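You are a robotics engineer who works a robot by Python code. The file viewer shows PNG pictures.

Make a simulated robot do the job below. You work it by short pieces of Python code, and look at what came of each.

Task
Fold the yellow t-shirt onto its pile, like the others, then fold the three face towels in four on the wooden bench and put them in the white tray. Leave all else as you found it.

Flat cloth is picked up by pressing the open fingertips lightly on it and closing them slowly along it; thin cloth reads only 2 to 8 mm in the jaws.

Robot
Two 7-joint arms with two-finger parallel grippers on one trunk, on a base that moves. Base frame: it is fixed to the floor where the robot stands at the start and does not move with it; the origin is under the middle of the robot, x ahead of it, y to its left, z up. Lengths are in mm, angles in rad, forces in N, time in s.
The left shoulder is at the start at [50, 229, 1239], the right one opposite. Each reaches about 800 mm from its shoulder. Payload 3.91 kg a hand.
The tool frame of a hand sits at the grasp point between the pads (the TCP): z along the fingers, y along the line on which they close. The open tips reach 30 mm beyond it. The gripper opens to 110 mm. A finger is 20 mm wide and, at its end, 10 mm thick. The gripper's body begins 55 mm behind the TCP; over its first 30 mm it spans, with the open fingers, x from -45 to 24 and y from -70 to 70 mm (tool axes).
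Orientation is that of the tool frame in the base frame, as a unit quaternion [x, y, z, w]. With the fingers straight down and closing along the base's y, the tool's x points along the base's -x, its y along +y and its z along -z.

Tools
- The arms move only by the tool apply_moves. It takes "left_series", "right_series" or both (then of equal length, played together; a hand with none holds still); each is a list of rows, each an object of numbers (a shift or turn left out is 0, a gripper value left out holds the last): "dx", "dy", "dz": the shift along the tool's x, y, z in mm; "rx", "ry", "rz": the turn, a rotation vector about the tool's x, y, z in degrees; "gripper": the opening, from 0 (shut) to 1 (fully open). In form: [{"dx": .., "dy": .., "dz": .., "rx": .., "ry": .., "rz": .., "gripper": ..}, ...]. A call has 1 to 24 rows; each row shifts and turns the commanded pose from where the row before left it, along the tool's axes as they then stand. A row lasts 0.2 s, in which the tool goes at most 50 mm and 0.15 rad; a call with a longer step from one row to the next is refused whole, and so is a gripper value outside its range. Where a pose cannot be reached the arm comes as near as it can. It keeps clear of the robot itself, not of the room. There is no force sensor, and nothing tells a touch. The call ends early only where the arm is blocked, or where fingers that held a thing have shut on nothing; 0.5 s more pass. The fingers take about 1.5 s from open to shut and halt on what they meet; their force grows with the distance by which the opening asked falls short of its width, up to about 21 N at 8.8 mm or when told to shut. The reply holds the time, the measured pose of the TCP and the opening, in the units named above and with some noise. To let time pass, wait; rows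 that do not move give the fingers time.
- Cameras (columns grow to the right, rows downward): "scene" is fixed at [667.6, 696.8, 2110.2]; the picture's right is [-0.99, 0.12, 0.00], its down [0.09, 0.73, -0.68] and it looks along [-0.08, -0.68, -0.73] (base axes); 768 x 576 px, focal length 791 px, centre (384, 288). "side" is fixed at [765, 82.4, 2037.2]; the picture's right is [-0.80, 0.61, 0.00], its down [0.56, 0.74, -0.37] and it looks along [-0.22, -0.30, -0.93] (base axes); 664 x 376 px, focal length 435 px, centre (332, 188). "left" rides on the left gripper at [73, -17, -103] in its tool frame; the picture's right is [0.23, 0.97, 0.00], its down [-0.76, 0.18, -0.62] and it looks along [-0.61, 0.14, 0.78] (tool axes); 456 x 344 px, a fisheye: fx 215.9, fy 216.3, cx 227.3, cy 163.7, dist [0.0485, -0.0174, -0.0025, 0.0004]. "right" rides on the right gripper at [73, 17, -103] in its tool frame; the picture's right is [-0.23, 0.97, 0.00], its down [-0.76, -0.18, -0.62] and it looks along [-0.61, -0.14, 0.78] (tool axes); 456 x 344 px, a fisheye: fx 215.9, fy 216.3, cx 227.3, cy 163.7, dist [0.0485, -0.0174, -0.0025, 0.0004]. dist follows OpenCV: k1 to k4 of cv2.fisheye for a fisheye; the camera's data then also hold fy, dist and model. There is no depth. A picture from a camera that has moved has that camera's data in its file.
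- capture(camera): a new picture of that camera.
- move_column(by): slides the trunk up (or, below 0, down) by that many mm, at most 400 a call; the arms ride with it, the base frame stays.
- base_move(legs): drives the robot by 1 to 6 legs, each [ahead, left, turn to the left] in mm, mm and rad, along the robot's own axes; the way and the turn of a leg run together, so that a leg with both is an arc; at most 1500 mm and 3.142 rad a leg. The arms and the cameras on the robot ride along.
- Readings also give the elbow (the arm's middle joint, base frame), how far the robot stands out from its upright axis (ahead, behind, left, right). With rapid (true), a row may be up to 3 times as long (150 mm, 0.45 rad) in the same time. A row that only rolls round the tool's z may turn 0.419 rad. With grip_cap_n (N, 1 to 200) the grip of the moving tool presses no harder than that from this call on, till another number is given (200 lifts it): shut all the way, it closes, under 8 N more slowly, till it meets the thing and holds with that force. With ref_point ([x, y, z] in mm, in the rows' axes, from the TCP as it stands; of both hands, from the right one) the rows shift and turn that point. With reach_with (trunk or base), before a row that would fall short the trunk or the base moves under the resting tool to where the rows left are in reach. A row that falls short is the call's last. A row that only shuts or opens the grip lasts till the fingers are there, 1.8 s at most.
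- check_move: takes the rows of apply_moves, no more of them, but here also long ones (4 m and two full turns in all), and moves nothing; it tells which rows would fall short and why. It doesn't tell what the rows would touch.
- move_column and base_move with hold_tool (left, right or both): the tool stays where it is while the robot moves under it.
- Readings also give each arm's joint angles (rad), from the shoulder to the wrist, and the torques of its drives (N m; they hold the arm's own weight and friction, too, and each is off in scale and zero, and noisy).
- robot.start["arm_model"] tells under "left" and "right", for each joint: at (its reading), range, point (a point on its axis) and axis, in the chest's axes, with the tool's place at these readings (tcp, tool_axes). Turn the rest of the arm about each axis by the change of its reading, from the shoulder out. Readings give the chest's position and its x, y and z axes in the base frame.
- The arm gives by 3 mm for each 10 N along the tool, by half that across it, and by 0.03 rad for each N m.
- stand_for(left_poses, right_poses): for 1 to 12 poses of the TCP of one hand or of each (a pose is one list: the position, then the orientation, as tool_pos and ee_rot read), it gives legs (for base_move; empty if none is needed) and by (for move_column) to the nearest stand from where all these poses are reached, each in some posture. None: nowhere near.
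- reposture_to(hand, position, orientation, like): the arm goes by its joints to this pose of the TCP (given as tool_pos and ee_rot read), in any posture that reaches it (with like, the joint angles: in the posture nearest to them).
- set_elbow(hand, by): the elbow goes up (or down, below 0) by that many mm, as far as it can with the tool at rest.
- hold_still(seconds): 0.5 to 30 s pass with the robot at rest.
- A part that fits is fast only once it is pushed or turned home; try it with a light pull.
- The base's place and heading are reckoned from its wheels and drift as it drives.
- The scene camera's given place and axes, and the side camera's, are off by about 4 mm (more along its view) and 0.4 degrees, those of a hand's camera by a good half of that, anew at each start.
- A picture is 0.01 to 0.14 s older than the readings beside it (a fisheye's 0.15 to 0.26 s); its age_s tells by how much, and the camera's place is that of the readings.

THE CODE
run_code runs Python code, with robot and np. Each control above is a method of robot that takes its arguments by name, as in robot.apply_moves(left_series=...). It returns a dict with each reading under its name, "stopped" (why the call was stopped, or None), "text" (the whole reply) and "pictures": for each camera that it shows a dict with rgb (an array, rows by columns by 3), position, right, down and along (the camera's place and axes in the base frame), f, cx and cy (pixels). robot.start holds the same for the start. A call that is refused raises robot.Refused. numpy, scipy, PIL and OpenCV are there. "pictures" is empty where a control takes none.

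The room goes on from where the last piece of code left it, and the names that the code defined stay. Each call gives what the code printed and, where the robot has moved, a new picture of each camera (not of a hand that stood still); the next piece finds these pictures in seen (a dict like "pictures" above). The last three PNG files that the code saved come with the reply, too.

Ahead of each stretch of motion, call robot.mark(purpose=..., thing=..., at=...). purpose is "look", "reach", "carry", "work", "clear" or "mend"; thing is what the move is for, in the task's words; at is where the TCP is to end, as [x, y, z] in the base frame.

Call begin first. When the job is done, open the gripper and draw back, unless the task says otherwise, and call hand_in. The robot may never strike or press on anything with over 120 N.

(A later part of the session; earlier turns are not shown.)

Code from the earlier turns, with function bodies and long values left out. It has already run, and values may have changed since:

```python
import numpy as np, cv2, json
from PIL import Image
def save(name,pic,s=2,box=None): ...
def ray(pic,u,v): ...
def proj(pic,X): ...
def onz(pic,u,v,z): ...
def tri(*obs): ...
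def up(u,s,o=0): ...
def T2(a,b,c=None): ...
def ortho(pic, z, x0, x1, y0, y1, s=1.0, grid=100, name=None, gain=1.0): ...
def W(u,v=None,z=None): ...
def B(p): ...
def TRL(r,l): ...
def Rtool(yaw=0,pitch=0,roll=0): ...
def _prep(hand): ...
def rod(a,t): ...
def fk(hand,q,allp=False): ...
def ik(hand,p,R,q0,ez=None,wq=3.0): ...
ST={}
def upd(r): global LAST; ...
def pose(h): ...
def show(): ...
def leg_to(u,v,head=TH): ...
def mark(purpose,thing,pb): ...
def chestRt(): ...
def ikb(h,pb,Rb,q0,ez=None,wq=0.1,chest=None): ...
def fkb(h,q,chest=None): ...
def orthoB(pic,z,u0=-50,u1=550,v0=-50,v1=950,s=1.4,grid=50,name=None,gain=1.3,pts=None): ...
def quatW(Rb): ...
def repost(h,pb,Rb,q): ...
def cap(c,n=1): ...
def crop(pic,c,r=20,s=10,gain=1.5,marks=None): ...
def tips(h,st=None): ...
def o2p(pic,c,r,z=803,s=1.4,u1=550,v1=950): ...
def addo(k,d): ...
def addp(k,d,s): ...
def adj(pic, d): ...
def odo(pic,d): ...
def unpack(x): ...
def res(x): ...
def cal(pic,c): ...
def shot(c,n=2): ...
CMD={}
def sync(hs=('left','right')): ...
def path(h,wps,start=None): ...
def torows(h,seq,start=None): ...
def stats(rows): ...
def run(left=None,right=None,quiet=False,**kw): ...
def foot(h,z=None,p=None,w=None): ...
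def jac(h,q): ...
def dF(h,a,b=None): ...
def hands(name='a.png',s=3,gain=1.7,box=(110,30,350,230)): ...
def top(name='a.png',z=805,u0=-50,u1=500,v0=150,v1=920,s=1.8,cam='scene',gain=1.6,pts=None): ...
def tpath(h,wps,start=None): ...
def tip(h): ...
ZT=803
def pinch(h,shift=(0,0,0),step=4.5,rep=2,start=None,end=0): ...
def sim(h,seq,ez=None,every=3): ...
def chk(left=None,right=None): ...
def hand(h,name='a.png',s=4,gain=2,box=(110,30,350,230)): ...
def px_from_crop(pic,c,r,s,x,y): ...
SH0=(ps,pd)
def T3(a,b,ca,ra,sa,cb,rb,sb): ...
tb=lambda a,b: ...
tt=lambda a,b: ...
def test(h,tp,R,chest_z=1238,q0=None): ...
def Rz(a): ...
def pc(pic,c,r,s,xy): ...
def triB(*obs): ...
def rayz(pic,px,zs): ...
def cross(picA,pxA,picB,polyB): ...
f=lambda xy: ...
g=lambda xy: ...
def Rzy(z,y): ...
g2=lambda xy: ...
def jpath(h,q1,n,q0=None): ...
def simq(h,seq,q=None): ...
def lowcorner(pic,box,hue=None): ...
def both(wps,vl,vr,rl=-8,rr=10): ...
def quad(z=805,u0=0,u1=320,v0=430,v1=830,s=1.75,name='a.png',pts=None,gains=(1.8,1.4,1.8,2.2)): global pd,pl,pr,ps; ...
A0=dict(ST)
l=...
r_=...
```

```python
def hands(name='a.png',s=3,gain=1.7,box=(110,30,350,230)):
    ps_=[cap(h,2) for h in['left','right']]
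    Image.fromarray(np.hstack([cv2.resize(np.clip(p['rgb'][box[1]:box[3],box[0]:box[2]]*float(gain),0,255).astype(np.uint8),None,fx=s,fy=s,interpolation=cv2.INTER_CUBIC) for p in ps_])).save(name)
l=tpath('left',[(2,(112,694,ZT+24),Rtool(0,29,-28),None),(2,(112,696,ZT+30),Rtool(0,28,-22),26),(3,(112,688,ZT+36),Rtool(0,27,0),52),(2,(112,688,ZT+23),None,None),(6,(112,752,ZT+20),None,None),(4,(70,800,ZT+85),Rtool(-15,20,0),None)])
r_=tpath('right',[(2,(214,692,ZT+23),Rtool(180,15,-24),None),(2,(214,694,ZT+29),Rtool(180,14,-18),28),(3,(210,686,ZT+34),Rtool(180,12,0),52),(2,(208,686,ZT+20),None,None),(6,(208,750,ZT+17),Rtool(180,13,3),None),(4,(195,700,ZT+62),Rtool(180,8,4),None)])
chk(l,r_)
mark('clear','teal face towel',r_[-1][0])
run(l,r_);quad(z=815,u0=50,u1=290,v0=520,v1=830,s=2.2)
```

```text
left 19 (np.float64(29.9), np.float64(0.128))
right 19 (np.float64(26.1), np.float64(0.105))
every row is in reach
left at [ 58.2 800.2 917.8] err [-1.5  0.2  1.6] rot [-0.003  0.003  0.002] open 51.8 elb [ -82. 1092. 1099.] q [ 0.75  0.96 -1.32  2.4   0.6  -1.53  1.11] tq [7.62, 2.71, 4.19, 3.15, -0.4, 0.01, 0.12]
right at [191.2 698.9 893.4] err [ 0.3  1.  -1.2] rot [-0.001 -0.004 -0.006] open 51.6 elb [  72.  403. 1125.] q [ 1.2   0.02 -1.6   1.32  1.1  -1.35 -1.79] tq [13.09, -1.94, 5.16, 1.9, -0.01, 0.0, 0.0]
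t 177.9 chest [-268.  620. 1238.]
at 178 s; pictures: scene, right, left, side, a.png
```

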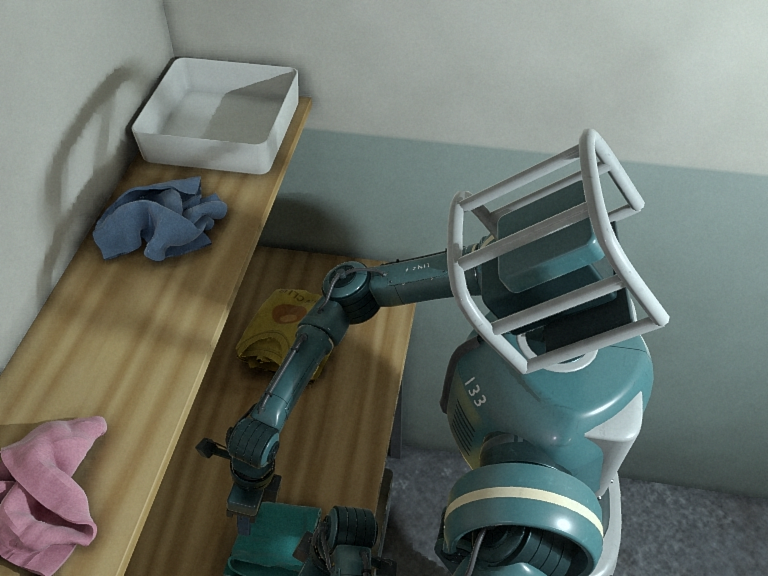

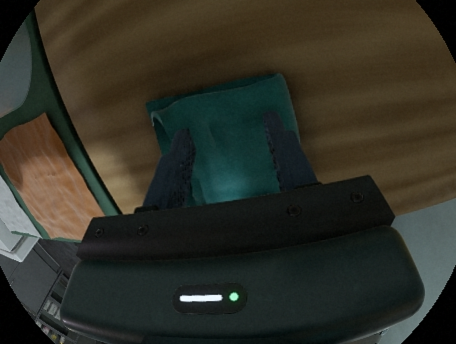

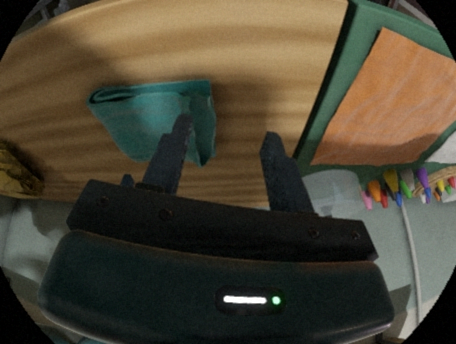

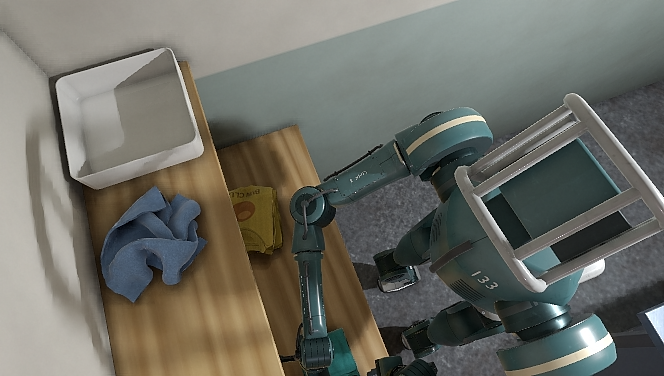

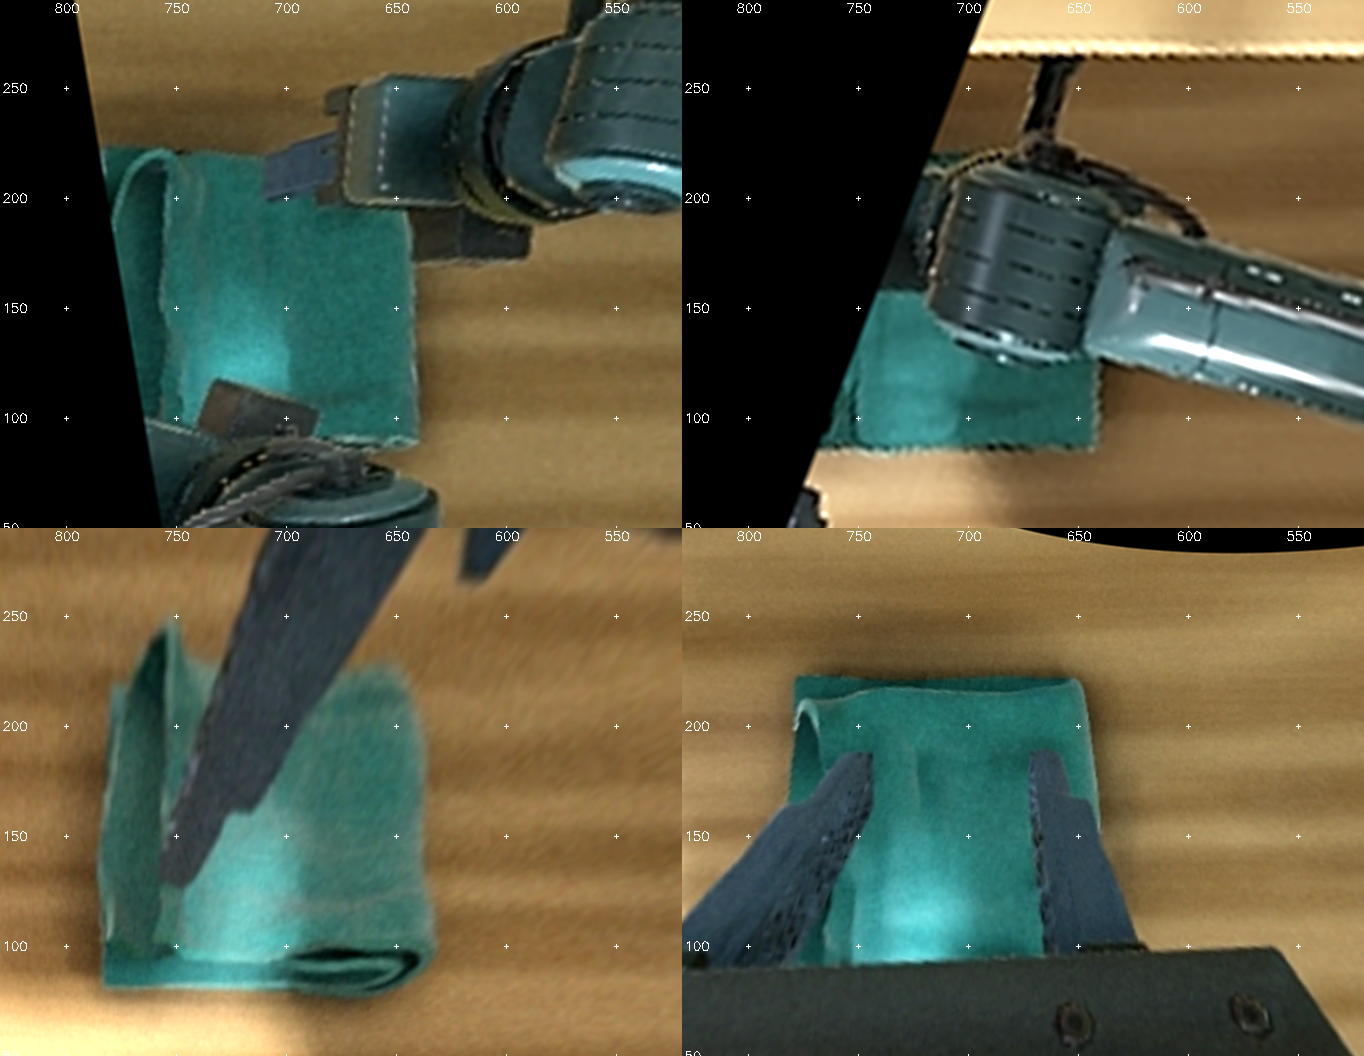

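```python
r_=tpath('right',[(4,(155,656,ZT+35),Rtool(180,0,10),36),(4,(154,656,ZT+1),None,None)])
l=tpath('left',[(8,(145,755,ZT+60),Rtool(-72,4,-24),64),(3,(152,738,ZT+32),Rtool(-90,0,-30),None)])
chk(l,r_)
A0=dict(ST)
mark('mend','teal face towel',l[-1][0])
run(l,r_);print(tip('right'),dF('right',A0));hands('b.png',gain=2)
```

```text
left 11 (np.float64(14.7), np.float64(0.128))
right 8 (np.float64(22.5), np.float64(0.044))
every row is in reach
left at [151.9 752.2 861.3] err [-0.1 -0.8  0.3] rot [ 0.001 -0.005 -0.001] open 65.0 elb [ -42. 1064. 1101.] q [ 0.89  0.83 -1.36  1.73  1.46 -0.96 -0.83] tq [10.17, 2.93, 6.13, 2.91, 0.4, 0.45, 0.01]
right at [154.6 652.  837.2] err [0.6 1.2 3.7] rot [ 0.01  -0.005 -0.003] open 35.5 elb [  50.  343. 1088.] q [ 1.06  0.22 -1.59  1.44  1.14 -1.21 -1.88] tq [8.63, -0.77, 2.04, 1.88, 0.1, 0.11, 0.02]
t 180.4 chest [-268.  619. 1238.]
[154.8 657.5 807.7] [3.1 0.8 8.1]
at 180 s; pictures: scene, right, left, side, b.png
```

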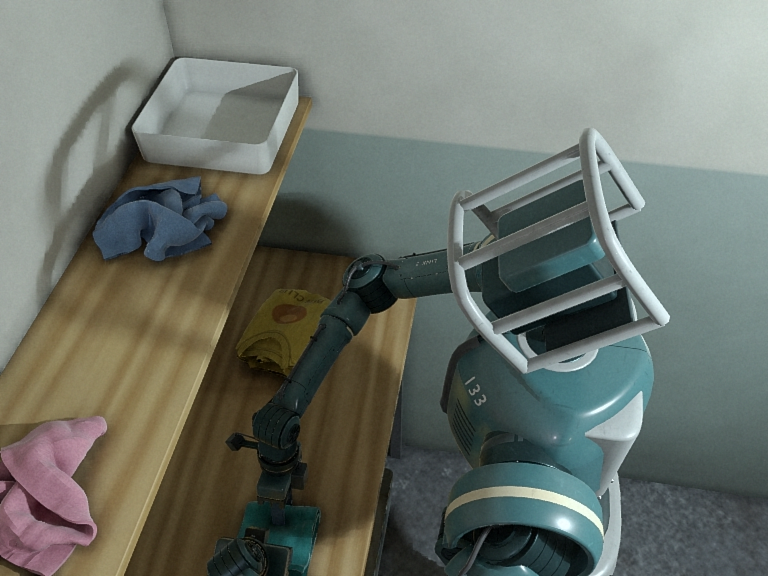

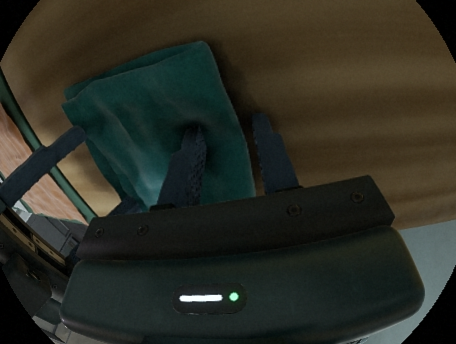

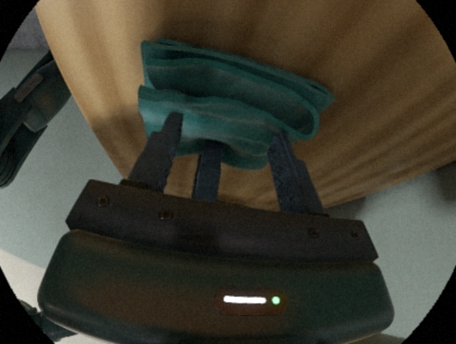

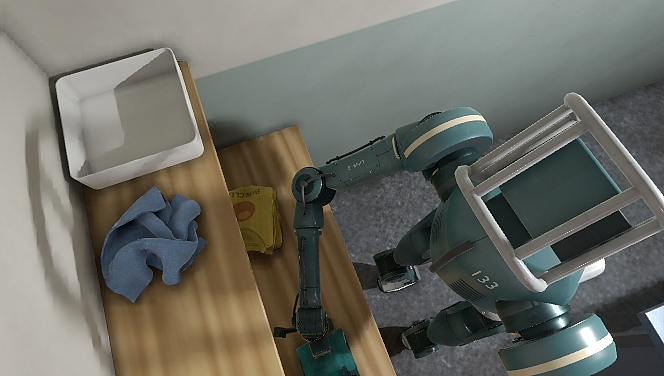

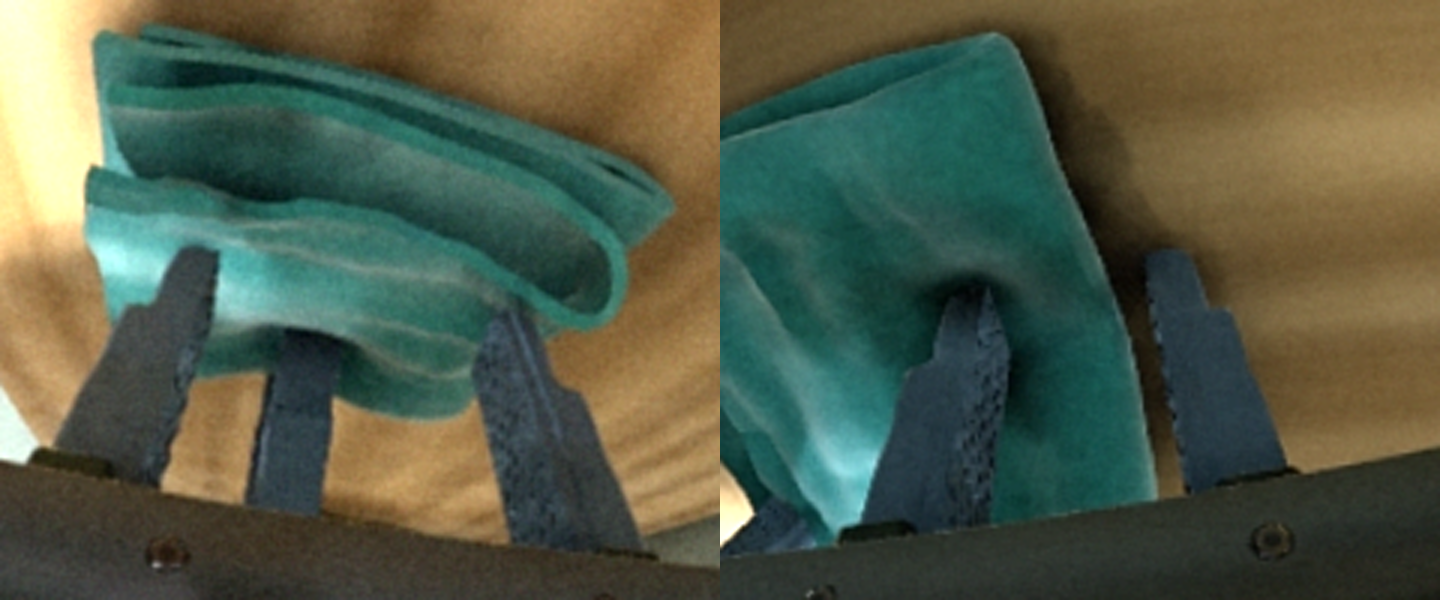

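```python
l=tpath('left',[(2,(152,734,ZT+18),None,None),(8,(152,778,ZT+14),None,None),(2,(152,796,ZT+16),None,None),(4,(120,830,ZT+75),Rtool(-90,6,-22),None)])
chk(l)
run(l);quad(z=815,u0=50,u1=290,v0=520,v1=830,s=2.2);hands('b.png',gain=2)
```

```text
left 16 (np.float64(27.3), np.float64(0.044))
every row is in reach
left at [116.1 841.2 906.1] err [-0.7 -0.   0.4] rot [ 0.001 -0.004 -0.   ] open 63.8 elb [-102. 1124. 1155.] q [ 0.91  1.16 -1.34  2.03  1.35 -0.99 -0.74] tq [8.55, 4.3, 5.98, 2.17, 0.24, 0.29, 0.02]
t 184.0 chest [-268.  619. 1238.]
at 184 s; pictures: scene, left, side, a.png, b.png
```

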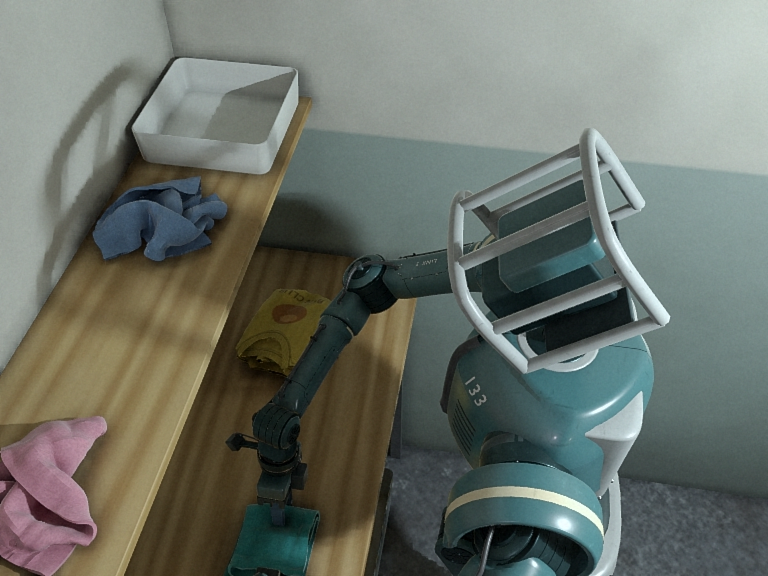

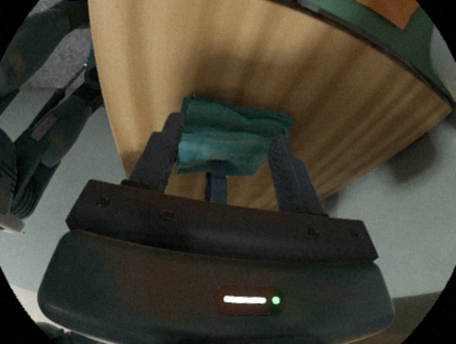

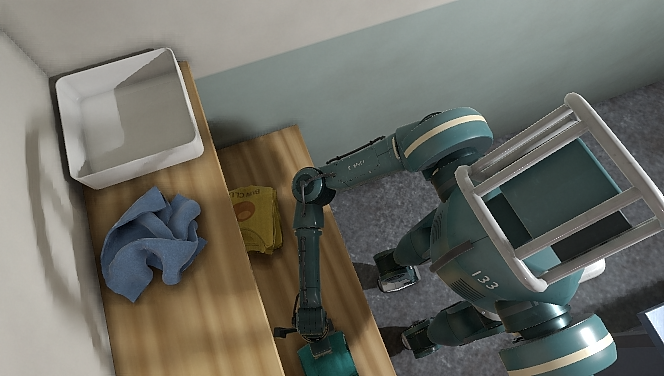

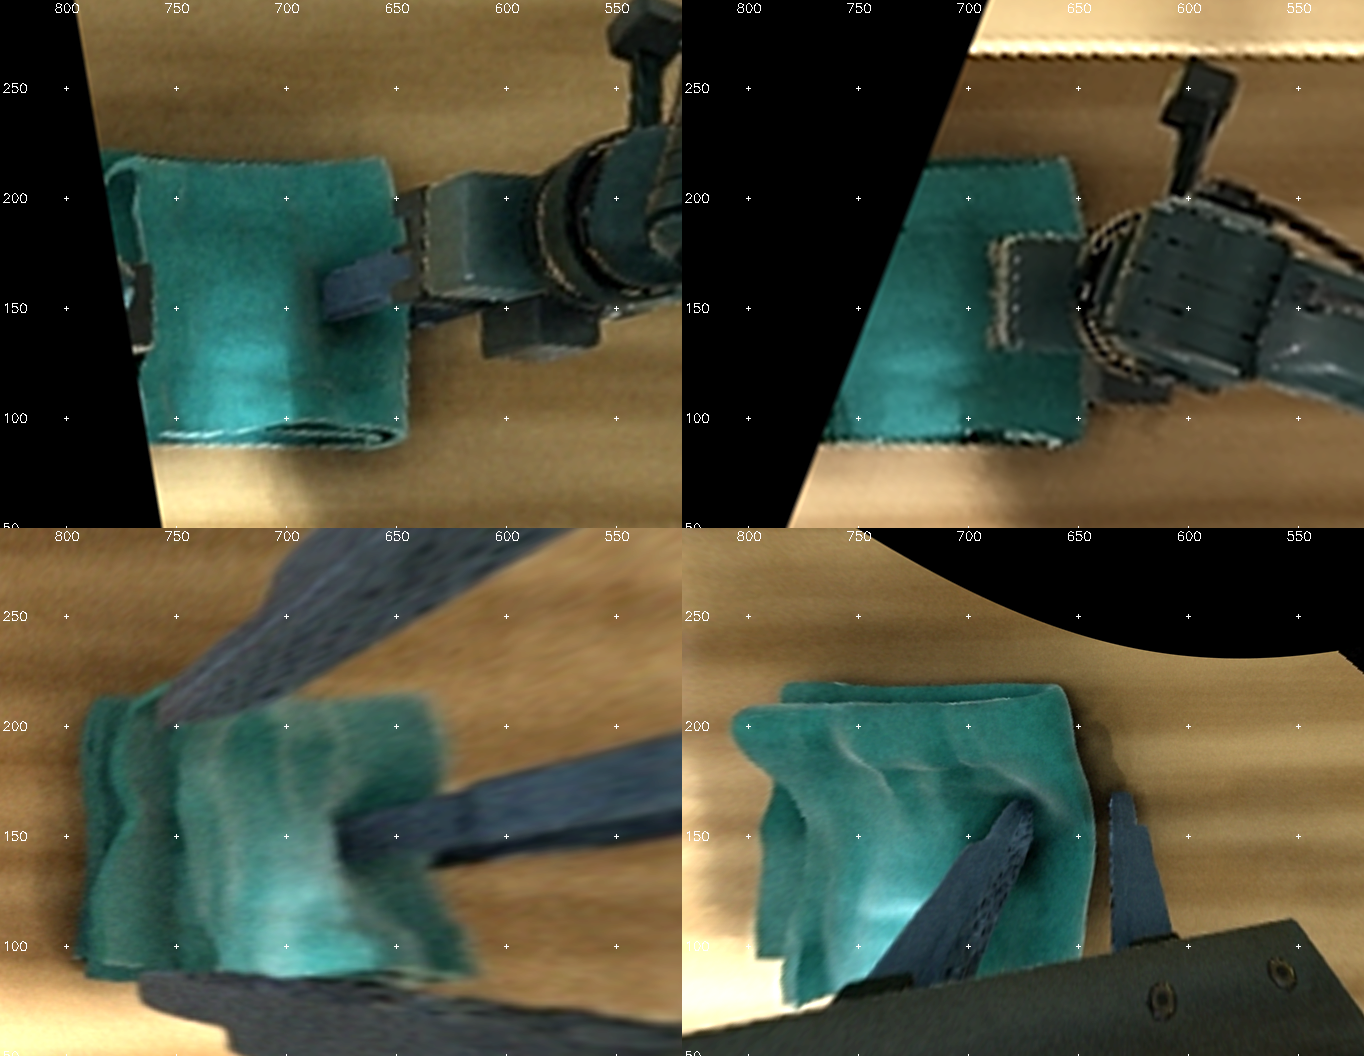

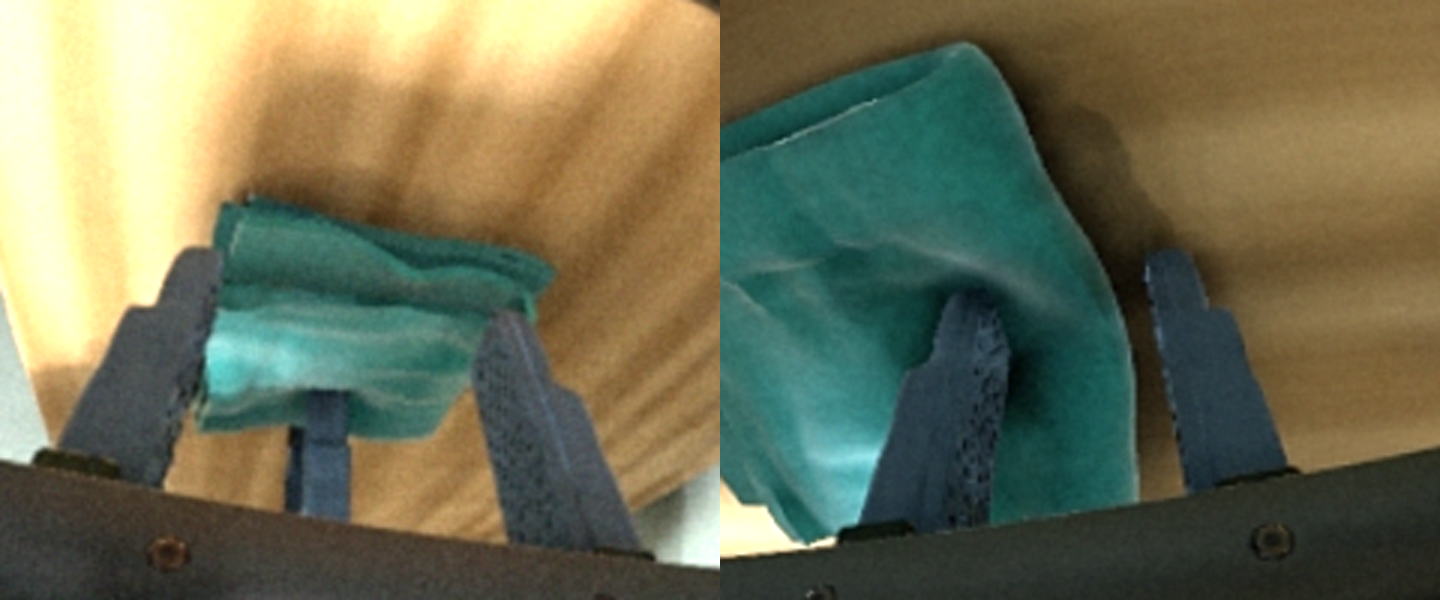

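```python
ps0,pd0=SH0
for nm,a,b in [('nr',(590,137),(337,97)),('fr',(357,118),(113,160)),('fl',(266,256),(143,352)),('nl',(525,290),(398,282))]:
    print(nm,triB((ps0,up(a[0],2),up(a[1],2)),(pd0,up(b[0],2),up(b[1],2))))
Image.fromarray(np.vstack([np.hstack([orthoB(p,z,210,510,-20,290,2.2,gain=1.2) for p in(ps0,pd0)]) for z in(1304,1230)])).save('a.png')
```

```text
nr (array([ 243.7,   29.4, 1302.2]), [0.4, 0.4])
fr (array([ 475.8,   13.7, 1288.5]), [0.3, 0.3])
fl (array([ 476. ,  242.7, 1294.7]), [0.6, 0.6])
nl (array([ 239.8,  262.5, 1304.5]), [1.8, 1.8])
at 184 s; pictures: a.png
```

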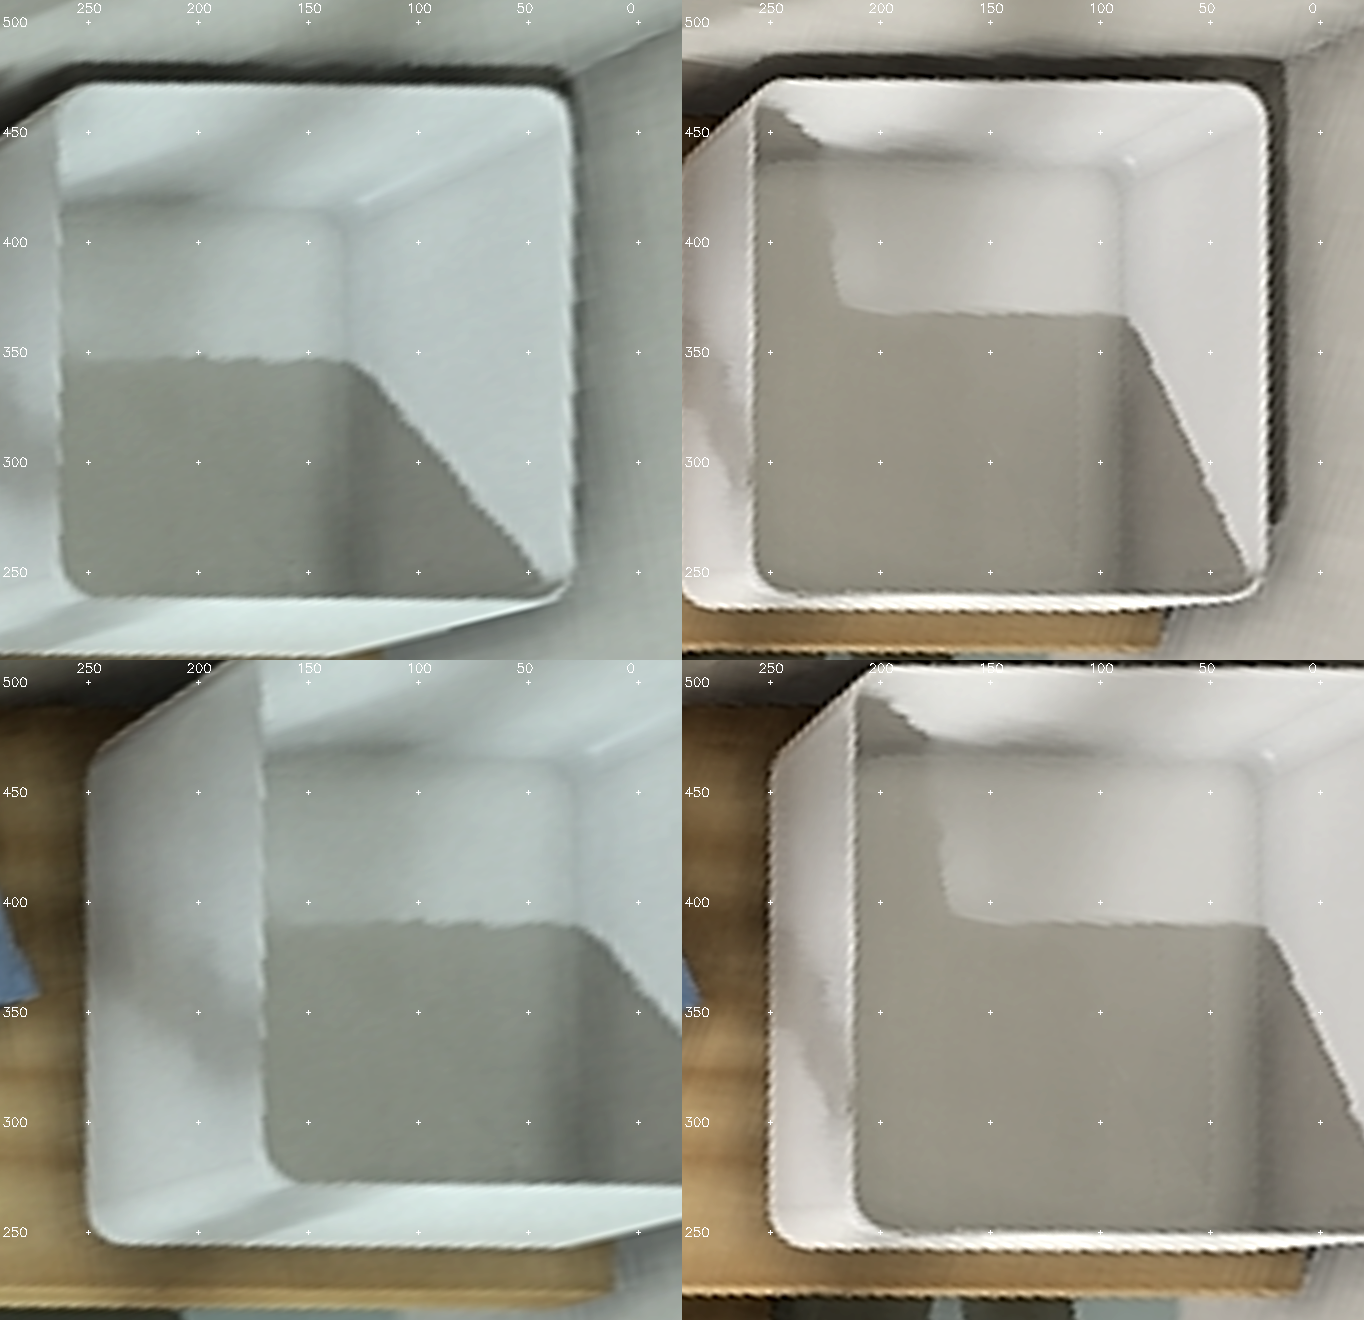

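```python
import inspect
print(tip('right'),tip('left'))
print(CMD)
```

```text
[154.7 658.  807.6] [119.4 830.  878.4]
{'left': [array([116.864, 841.177, 905.663]), array([[-0.   ,  0.995,  0.105],
       [ 0.927,  0.039, -0.373],
       [-0.375,  0.097, -0.922]]), np.float64(64.0)], 'right': [array([154.   , 650.791, 833.544]), array([[ 1.   , -0.   ,  0.   ],
       [-0.   , -0.985,  0.174],
       [-0.   , -0.174, -0.985]]), np.float64(36.0)]}
at 184 s; pictures: none, as the robot has not moved
```

```python
quad(812,20,300,560,860,1.75,'a.png')
hands('b.png')
```

```text
at 184 s; pictures: a.png, b.png
```

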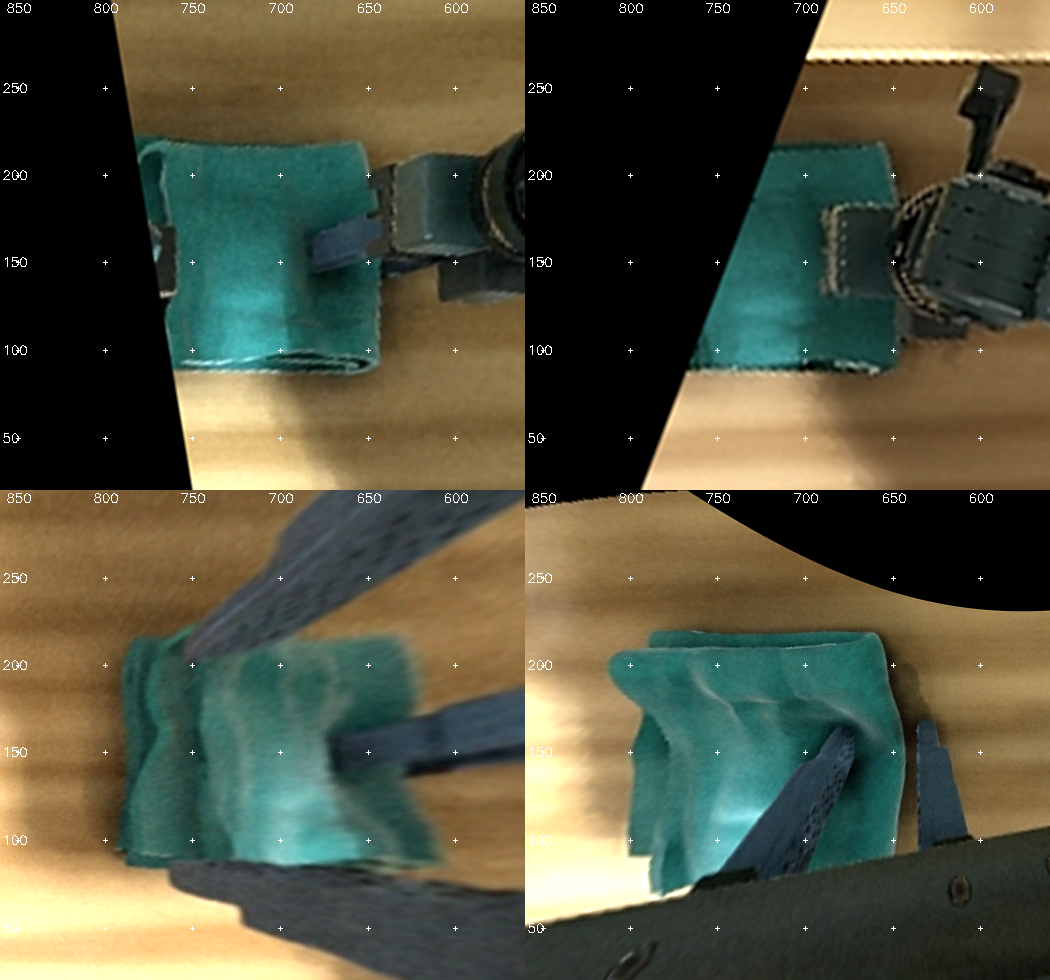

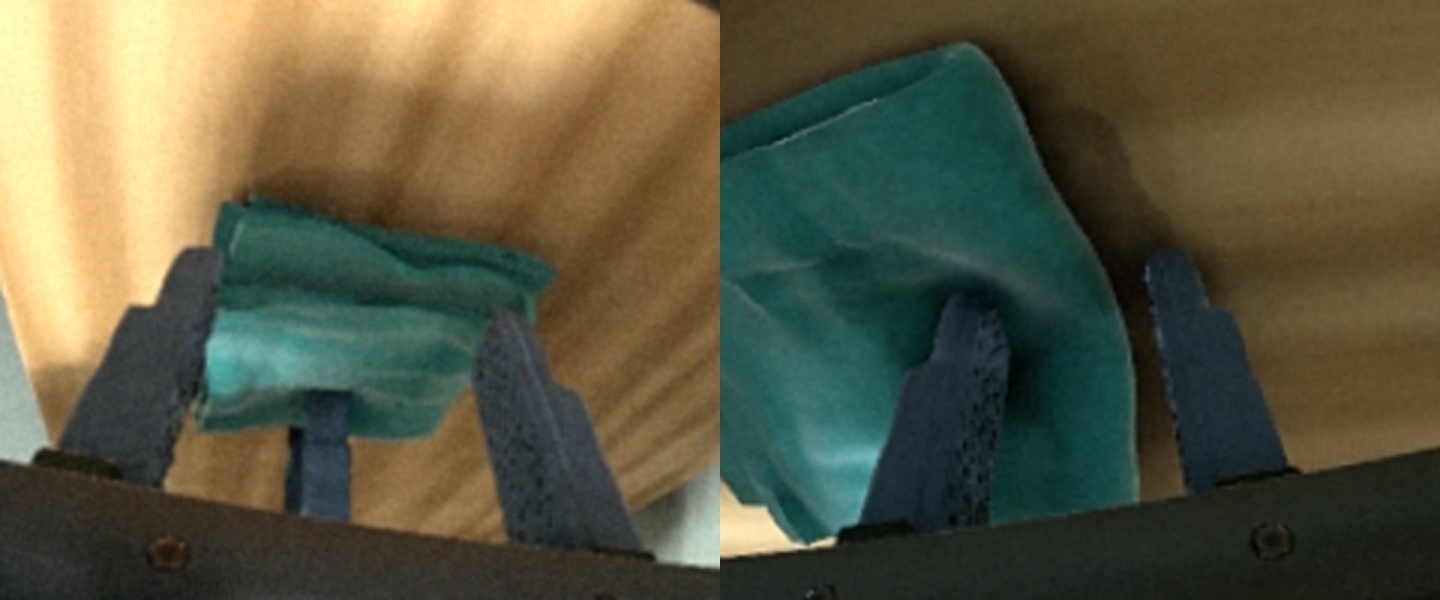

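```python
mark('reach','teal face towel',(154,668,834))
r_=pinch('right',(0,14,0.5),step=6,rep=2)
run(right=r_)
hands('b.png')
```

```text
right at [156.2 666.3 839.8] err [2.2 1.5 5.8] rot [ 0.007 -0.006  0.002] open 8.4 elb [  52.  357. 1088.] q [ 1.06  0.18 -1.58  1.4   1.14 -1.22 -1.88] tq [6.67, -1.72, 1.0, 1.49, 0.32, 0.31, 0.01]
t 187.1 chest [-269.  619. 1238.]
at 187 s; pictures: scene, right, side, b.png
```

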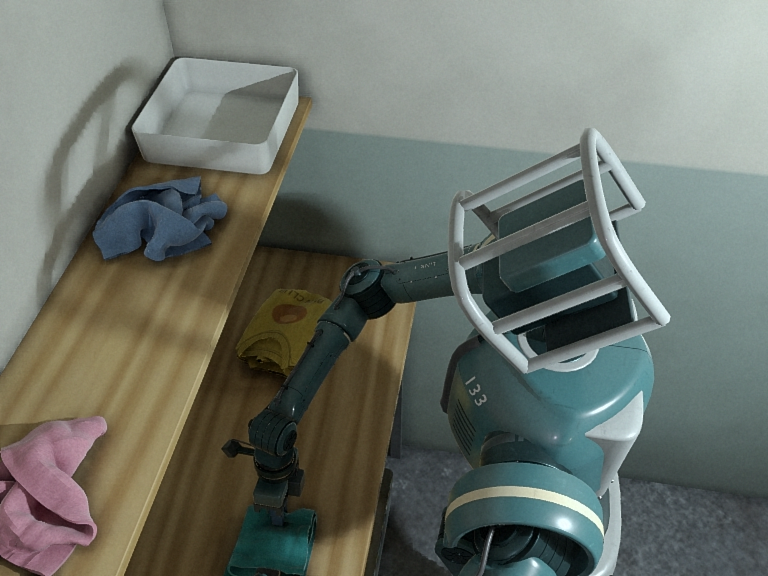

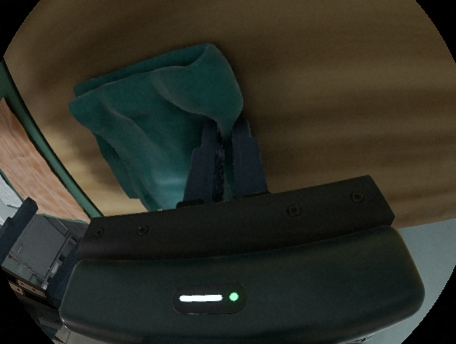

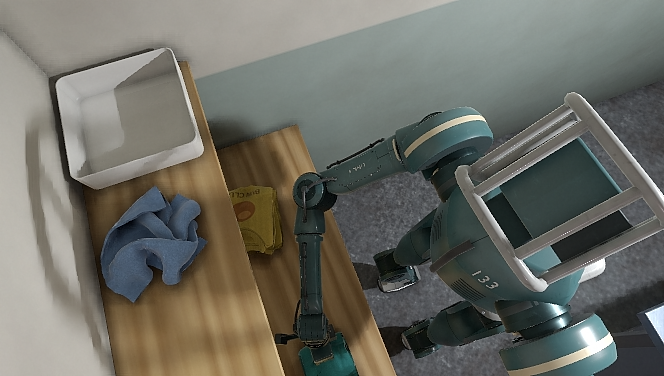

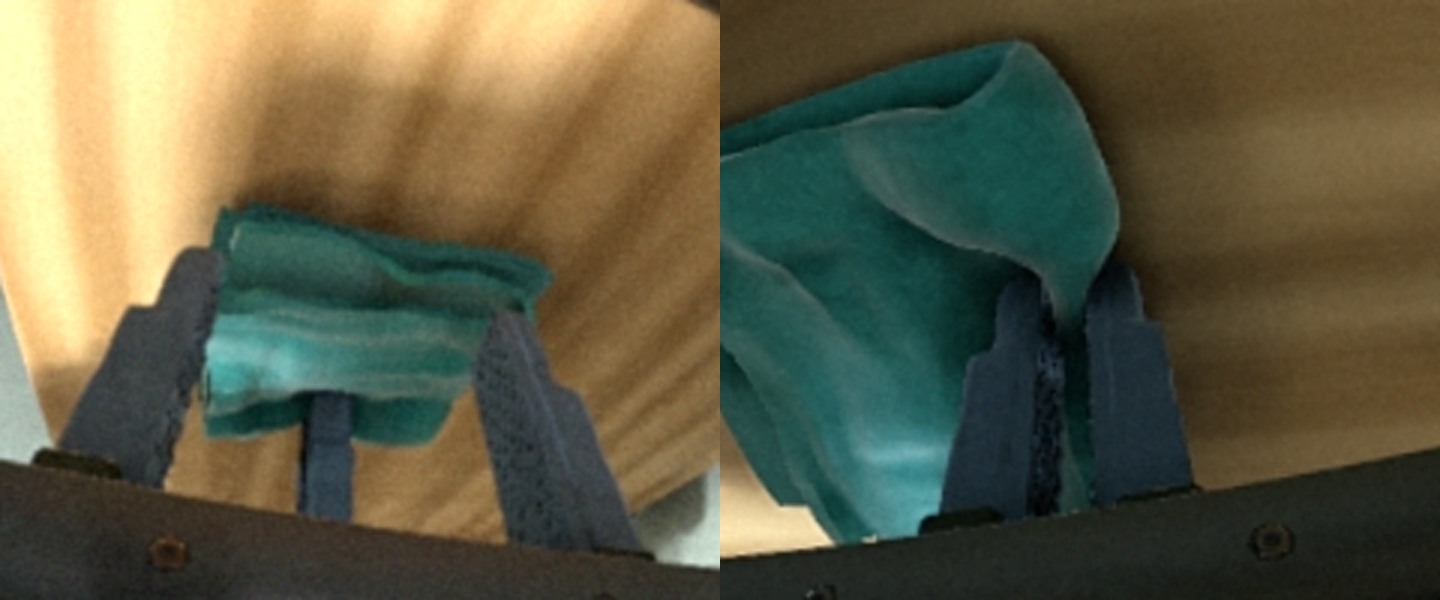

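```python
wp=[(3,(150,680,ZT+55),Rtool(180,0,6),None),(3,(122,670,ZT+150),Rtool(170,0,0),None),(8,(112,500,1075),Rtool(112,10,0),None)]
r1=tpath('right',wp)
wp2=[(7,(135,310,1290),Rtool(90,28,0),None),(6,(205,175,1450),Rtool(90,52,0),None),(6,(400,142,1450),Rtool(90,62,0),None)]
r2=tpath('right',wp+wp2)
chk(right=r2)
```

```text
right 33 (np.float64(44.0), np.float64(0.128))
every row is in reach
at 187 s; pictures: scene, side
```

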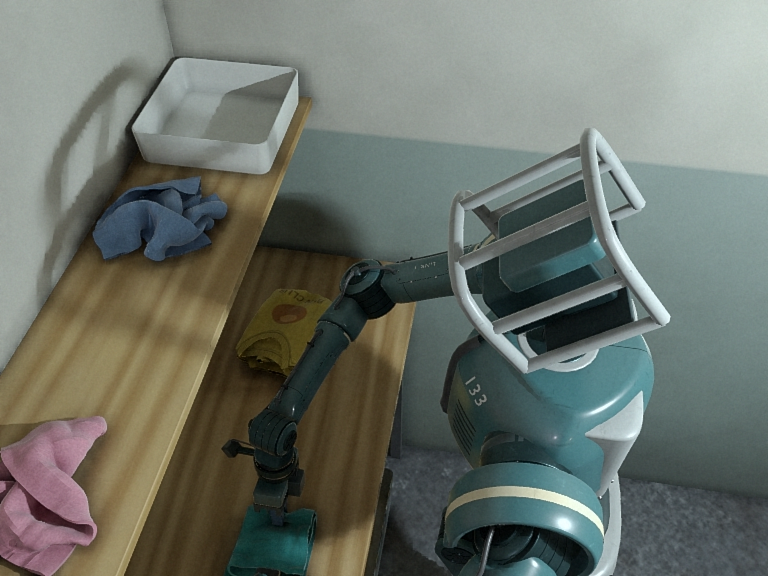

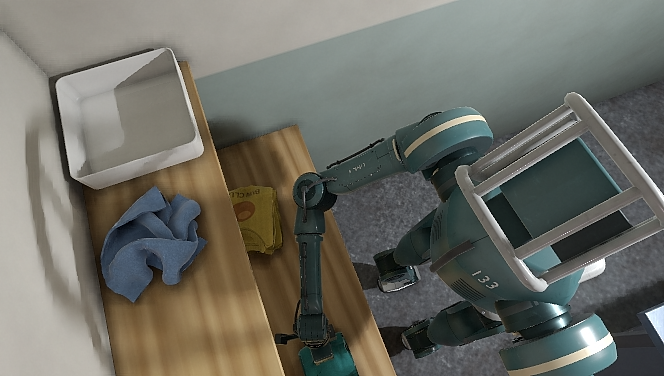

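```python
wp3=[(3,(422,142,1362),Rtool(90,58,0),None),(3,(385,142,1322),Rtool(90,45,0),None),(4,(318,142,1275),Rtool(90,22,0),None),(2,(298,142,1255),Rtool(90,15,0),None)]
r3=tpath('right',wp+wp2+wp3)
_=sim('right',r3,every=2)
```

```text
right 1 [ 1.12  0.14 -1.58  1.42  1.17 -1.32 -1.83] 0.0 elb [  60.  368. 1102.] wr [ 152.  651. 1055.]
right 3 [ 1.2   0.13 -1.54  1.52  1.21 -1.46 -1.69] 0.0 elb [  71.  372. 1126.] wr [ 142.  663. 1107.]
right 5 [ 1.3   0.12 -1.48  1.64  1.3  -1.65 -1.47] 0.0 elb [  81.  373. 1156.] wr [ 122.  670. 1173.]
right 7 [ 1.33  0.21 -1.41  1.79  1.32 -1.71 -1.18] 0.0 elb [  81.  346. 1167.] wr [ 108.  643. 1209.]
right 9 [ 1.34  0.34 -1.35  1.95  1.33 -1.76 -0.91] 0.0 elb [  74.  305. 1174.] wr [  95.  599. 1234.]
right 11 [ 1.35  0.5  -1.27  2.09  1.36 -1.81 -0.69] 0.0 elb [  57.  258. 1184.] wr [  84.  548. 1259.]
right 13 [ 1.39  0.66 -1.18  2.19  1.43 -1.86 -0.5 ] 0.0 elb [  36.  216. 1200.] wr [  74.  500. 1292.]
right 15 [ 1.46  0.83 -1.06  2.25  1.52 -1.89 -0.5 ] 0.0 elb [   3.  173. 1224.] wr [  57.  445. 1339.]
right 17 [ 1.56  0.99 -0.92  2.22  1.62 -1.95 -0.56] 0.0 elb [ -34.  140. 1248.] wr [  45.  388. 1399.]
right 19 [ 1.71  1.1  -0.89  2.09  1.66 -1.99 -0.66] 0.0 elb [ -67.  121. 1272.] wr [  35.  334. 1458.]
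right 21 [ 1.88  1.17 -0.93  1.94  1.63 -1.99 -0.82] 0.0 elb [ -92.  112. 1291.] wr [  25.  284. 1508.]
right 23 [ 2.    1.15 -0.93  1.71  1.51 -1.98 -1.06] 0.0 elb [ -95.  114. 1308.] wr [  20.  231. 1560.]
right 25 [ 2.07  1.12 -0.92  1.51  1.39 -1.9  -1.26] 0.0 elb [ -91.  119. 1321.] wr [  25.  188. 1589.]
right 27 [ 2.03  1.1  -0.93  1.41  1.33 -1.74 -1.35] 0.0 elb [ -85.  121. 1317.] wr [  53.  166. 1580.]
right 29 [ 1.99  0.98 -0.97  1.16  1.24 -1.55 -1.48] 0.0 elb [ -52.  143. 1325.] wr [ 122.  152. 1570.]
right 31 [ 1.99  0.8  -0.99  0.83  1.19 -1.36 -1.63] 0.0 elb [ -15.  179. 1341.] wr [ 189.  143. 1559.]
right 33 [ 1.97  0.74 -0.99  0.71  1.19 -1.28 -1.69] 0.0 elb [  -1.  193. 1340.] wr [ 219.  142. 1539.]
right 35 [ 1.81  0.83 -1.    0.87  1.21 -1.22 -1.62] 0.0 elb [  -5.  173. 1300.] wr [ 235.  142. 1479.]
right 37 [ 1.81  0.84 -1.03  0.88  1.22 -1.36 -1.6 ] 0.0 elb [  -8.  171. 1301.] wr [ 234.  142. 1477.]
right 39 [ 1.83  0.86 -1.06  0.9   1.24 -1.54 -1.59] 0.0 elb [ -12.  167. 1303.] wr [ 230.  142. 1480.]
right 41 [ 1.85  0.86 -1.1   0.9   1.26 -1.73 -1.59] 0.0 elb [ -13.  167. 1306.] wr [ 230.  142. 1481.]
right 43 [ 1.85  0.85 -1.13  0.88  1.28 -1.86 -1.6 ] 0.0 elb [ -11.  169. 1306.] wr [ 237.  142. 1473.]
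right 44 [ 1.84  0.85 -1.14  0.87  1.28 -1.9  -1.6 ] 0.0 elb [ -10.  169. 1304.] wr [ 241.  142. 1467.]
at 187 s; pictures: none, as the robot has not moved
```

```python
mark('carry','teal face towel',r3[-1][0])
run(right=r2[:21])
ps=shot('scene',2);pd=shot('side',2)
a=pc(ps,*proj(ps,W(135,310,1230)),70,5) if False else None
```

```text
right at [ 120.6  311.  1314.5] err [-0.4  1.  -2. ] rot [0.003 0.003 0.004] open 7.7 elb [ -92.  111. 1294.] q [ 1.91  1.17 -1.06  2.02  1.69 -1.93 -0.71] tq [7.29, -2.31, 3.84, -1.68, -0.41, 0.37, 0.17]
t 191.9 chest [-268.  619. 1239.]
at 193 s; pictures: scene, right, side
```

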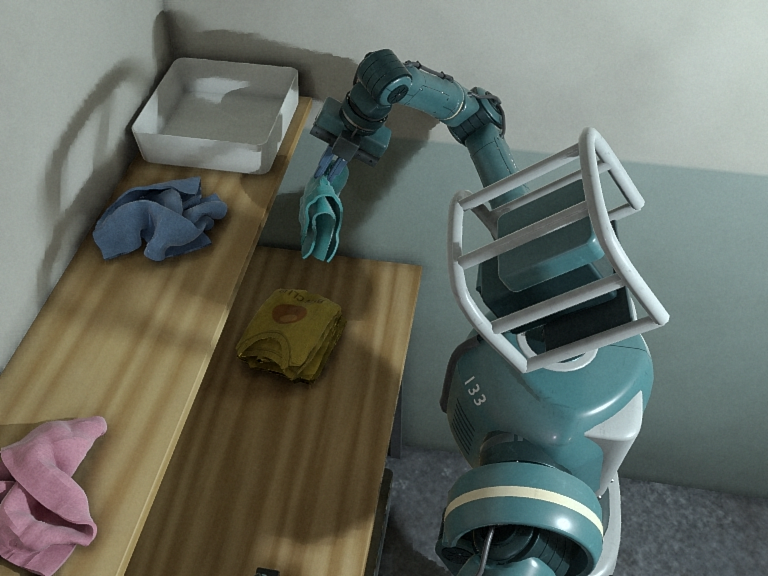

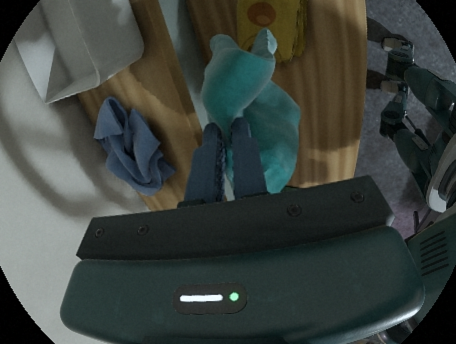

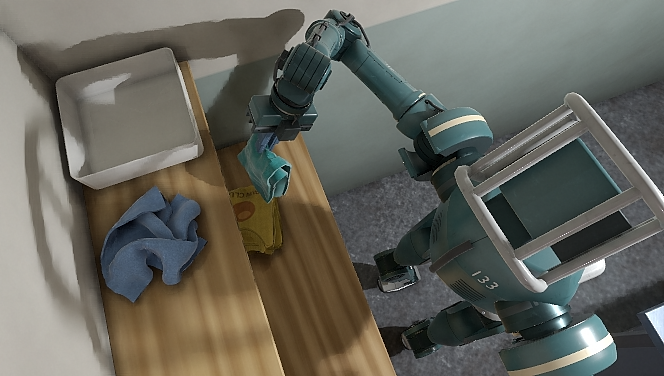

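```python
c1=proj(ps,W(135,310,1240));c2=proj(pd,W(135,310,1240))
pr=shot('right',2)
mk=[W(135,310,z) for z in (1290,1240,1190,1165)]
a=crop(ps,c1,60,6,1.6,proj(ps,mk));b=crop(pd,c2,45,8,1.3,proj(pd,mk))
Image.fromarray(np.hstack([a,b])).save('a.png')
Image.fromarray(crop(pr,(240,110),100,4,2.0)).save('b.png')
```

```text
at 193 s; pictures: a.png, b.png
```

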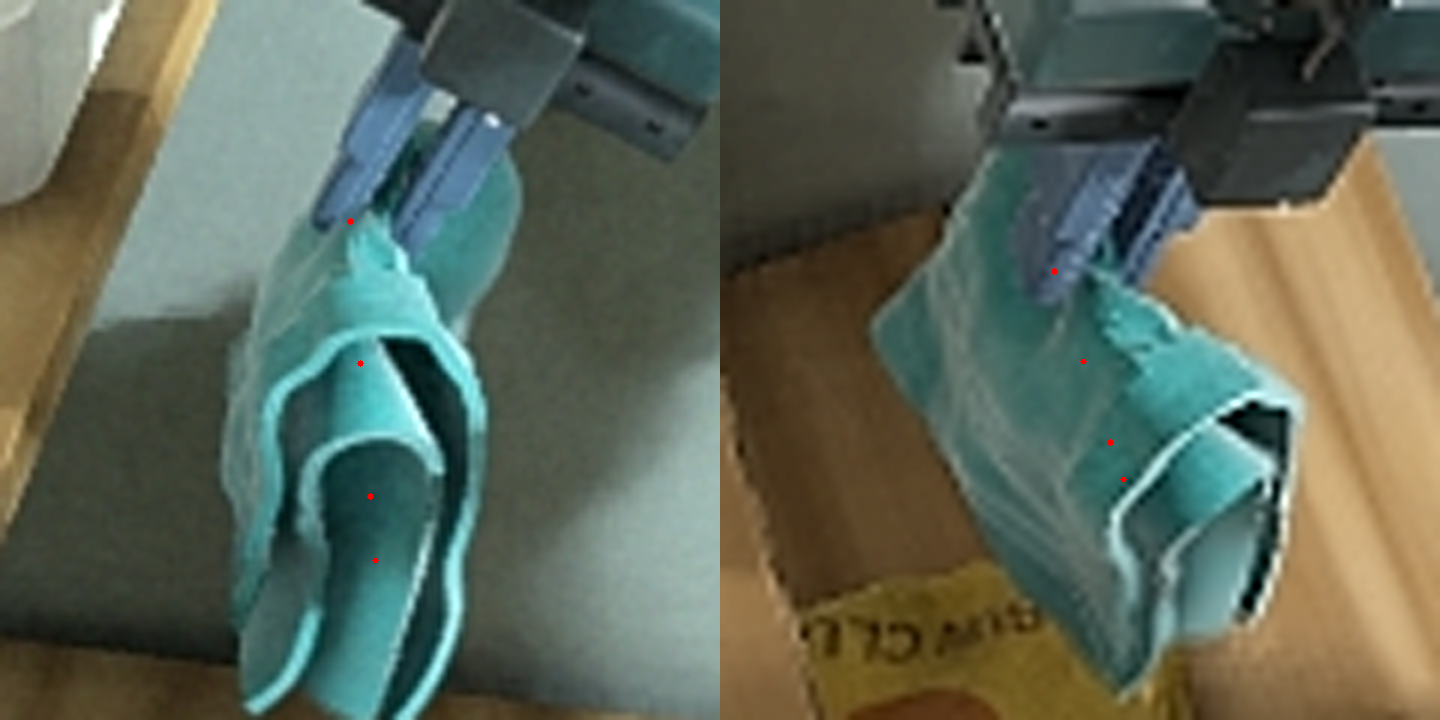

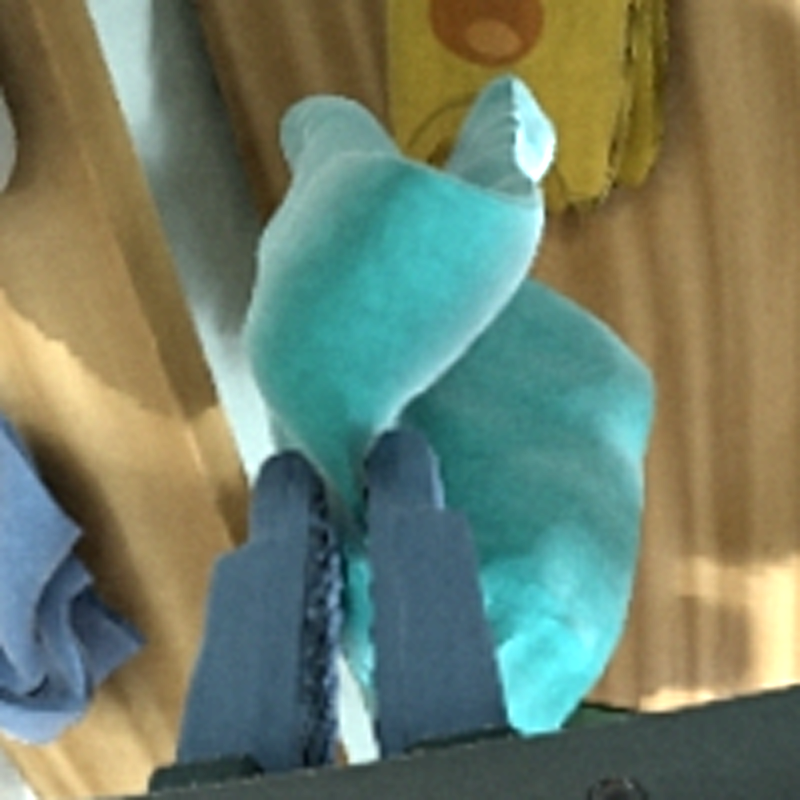

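```python
ps=shot('scene',4);pd=shot('side',4)
c1=(320,225);c2=(268,170)
a=crop(ps,c1,45,10,1.5);b=crop(pd,c2,36,12.5,1.2)
Image.fromarray(np.hstack([a,b])).save('a.png')
```

```text
at 193 s; pictures: a.png
```

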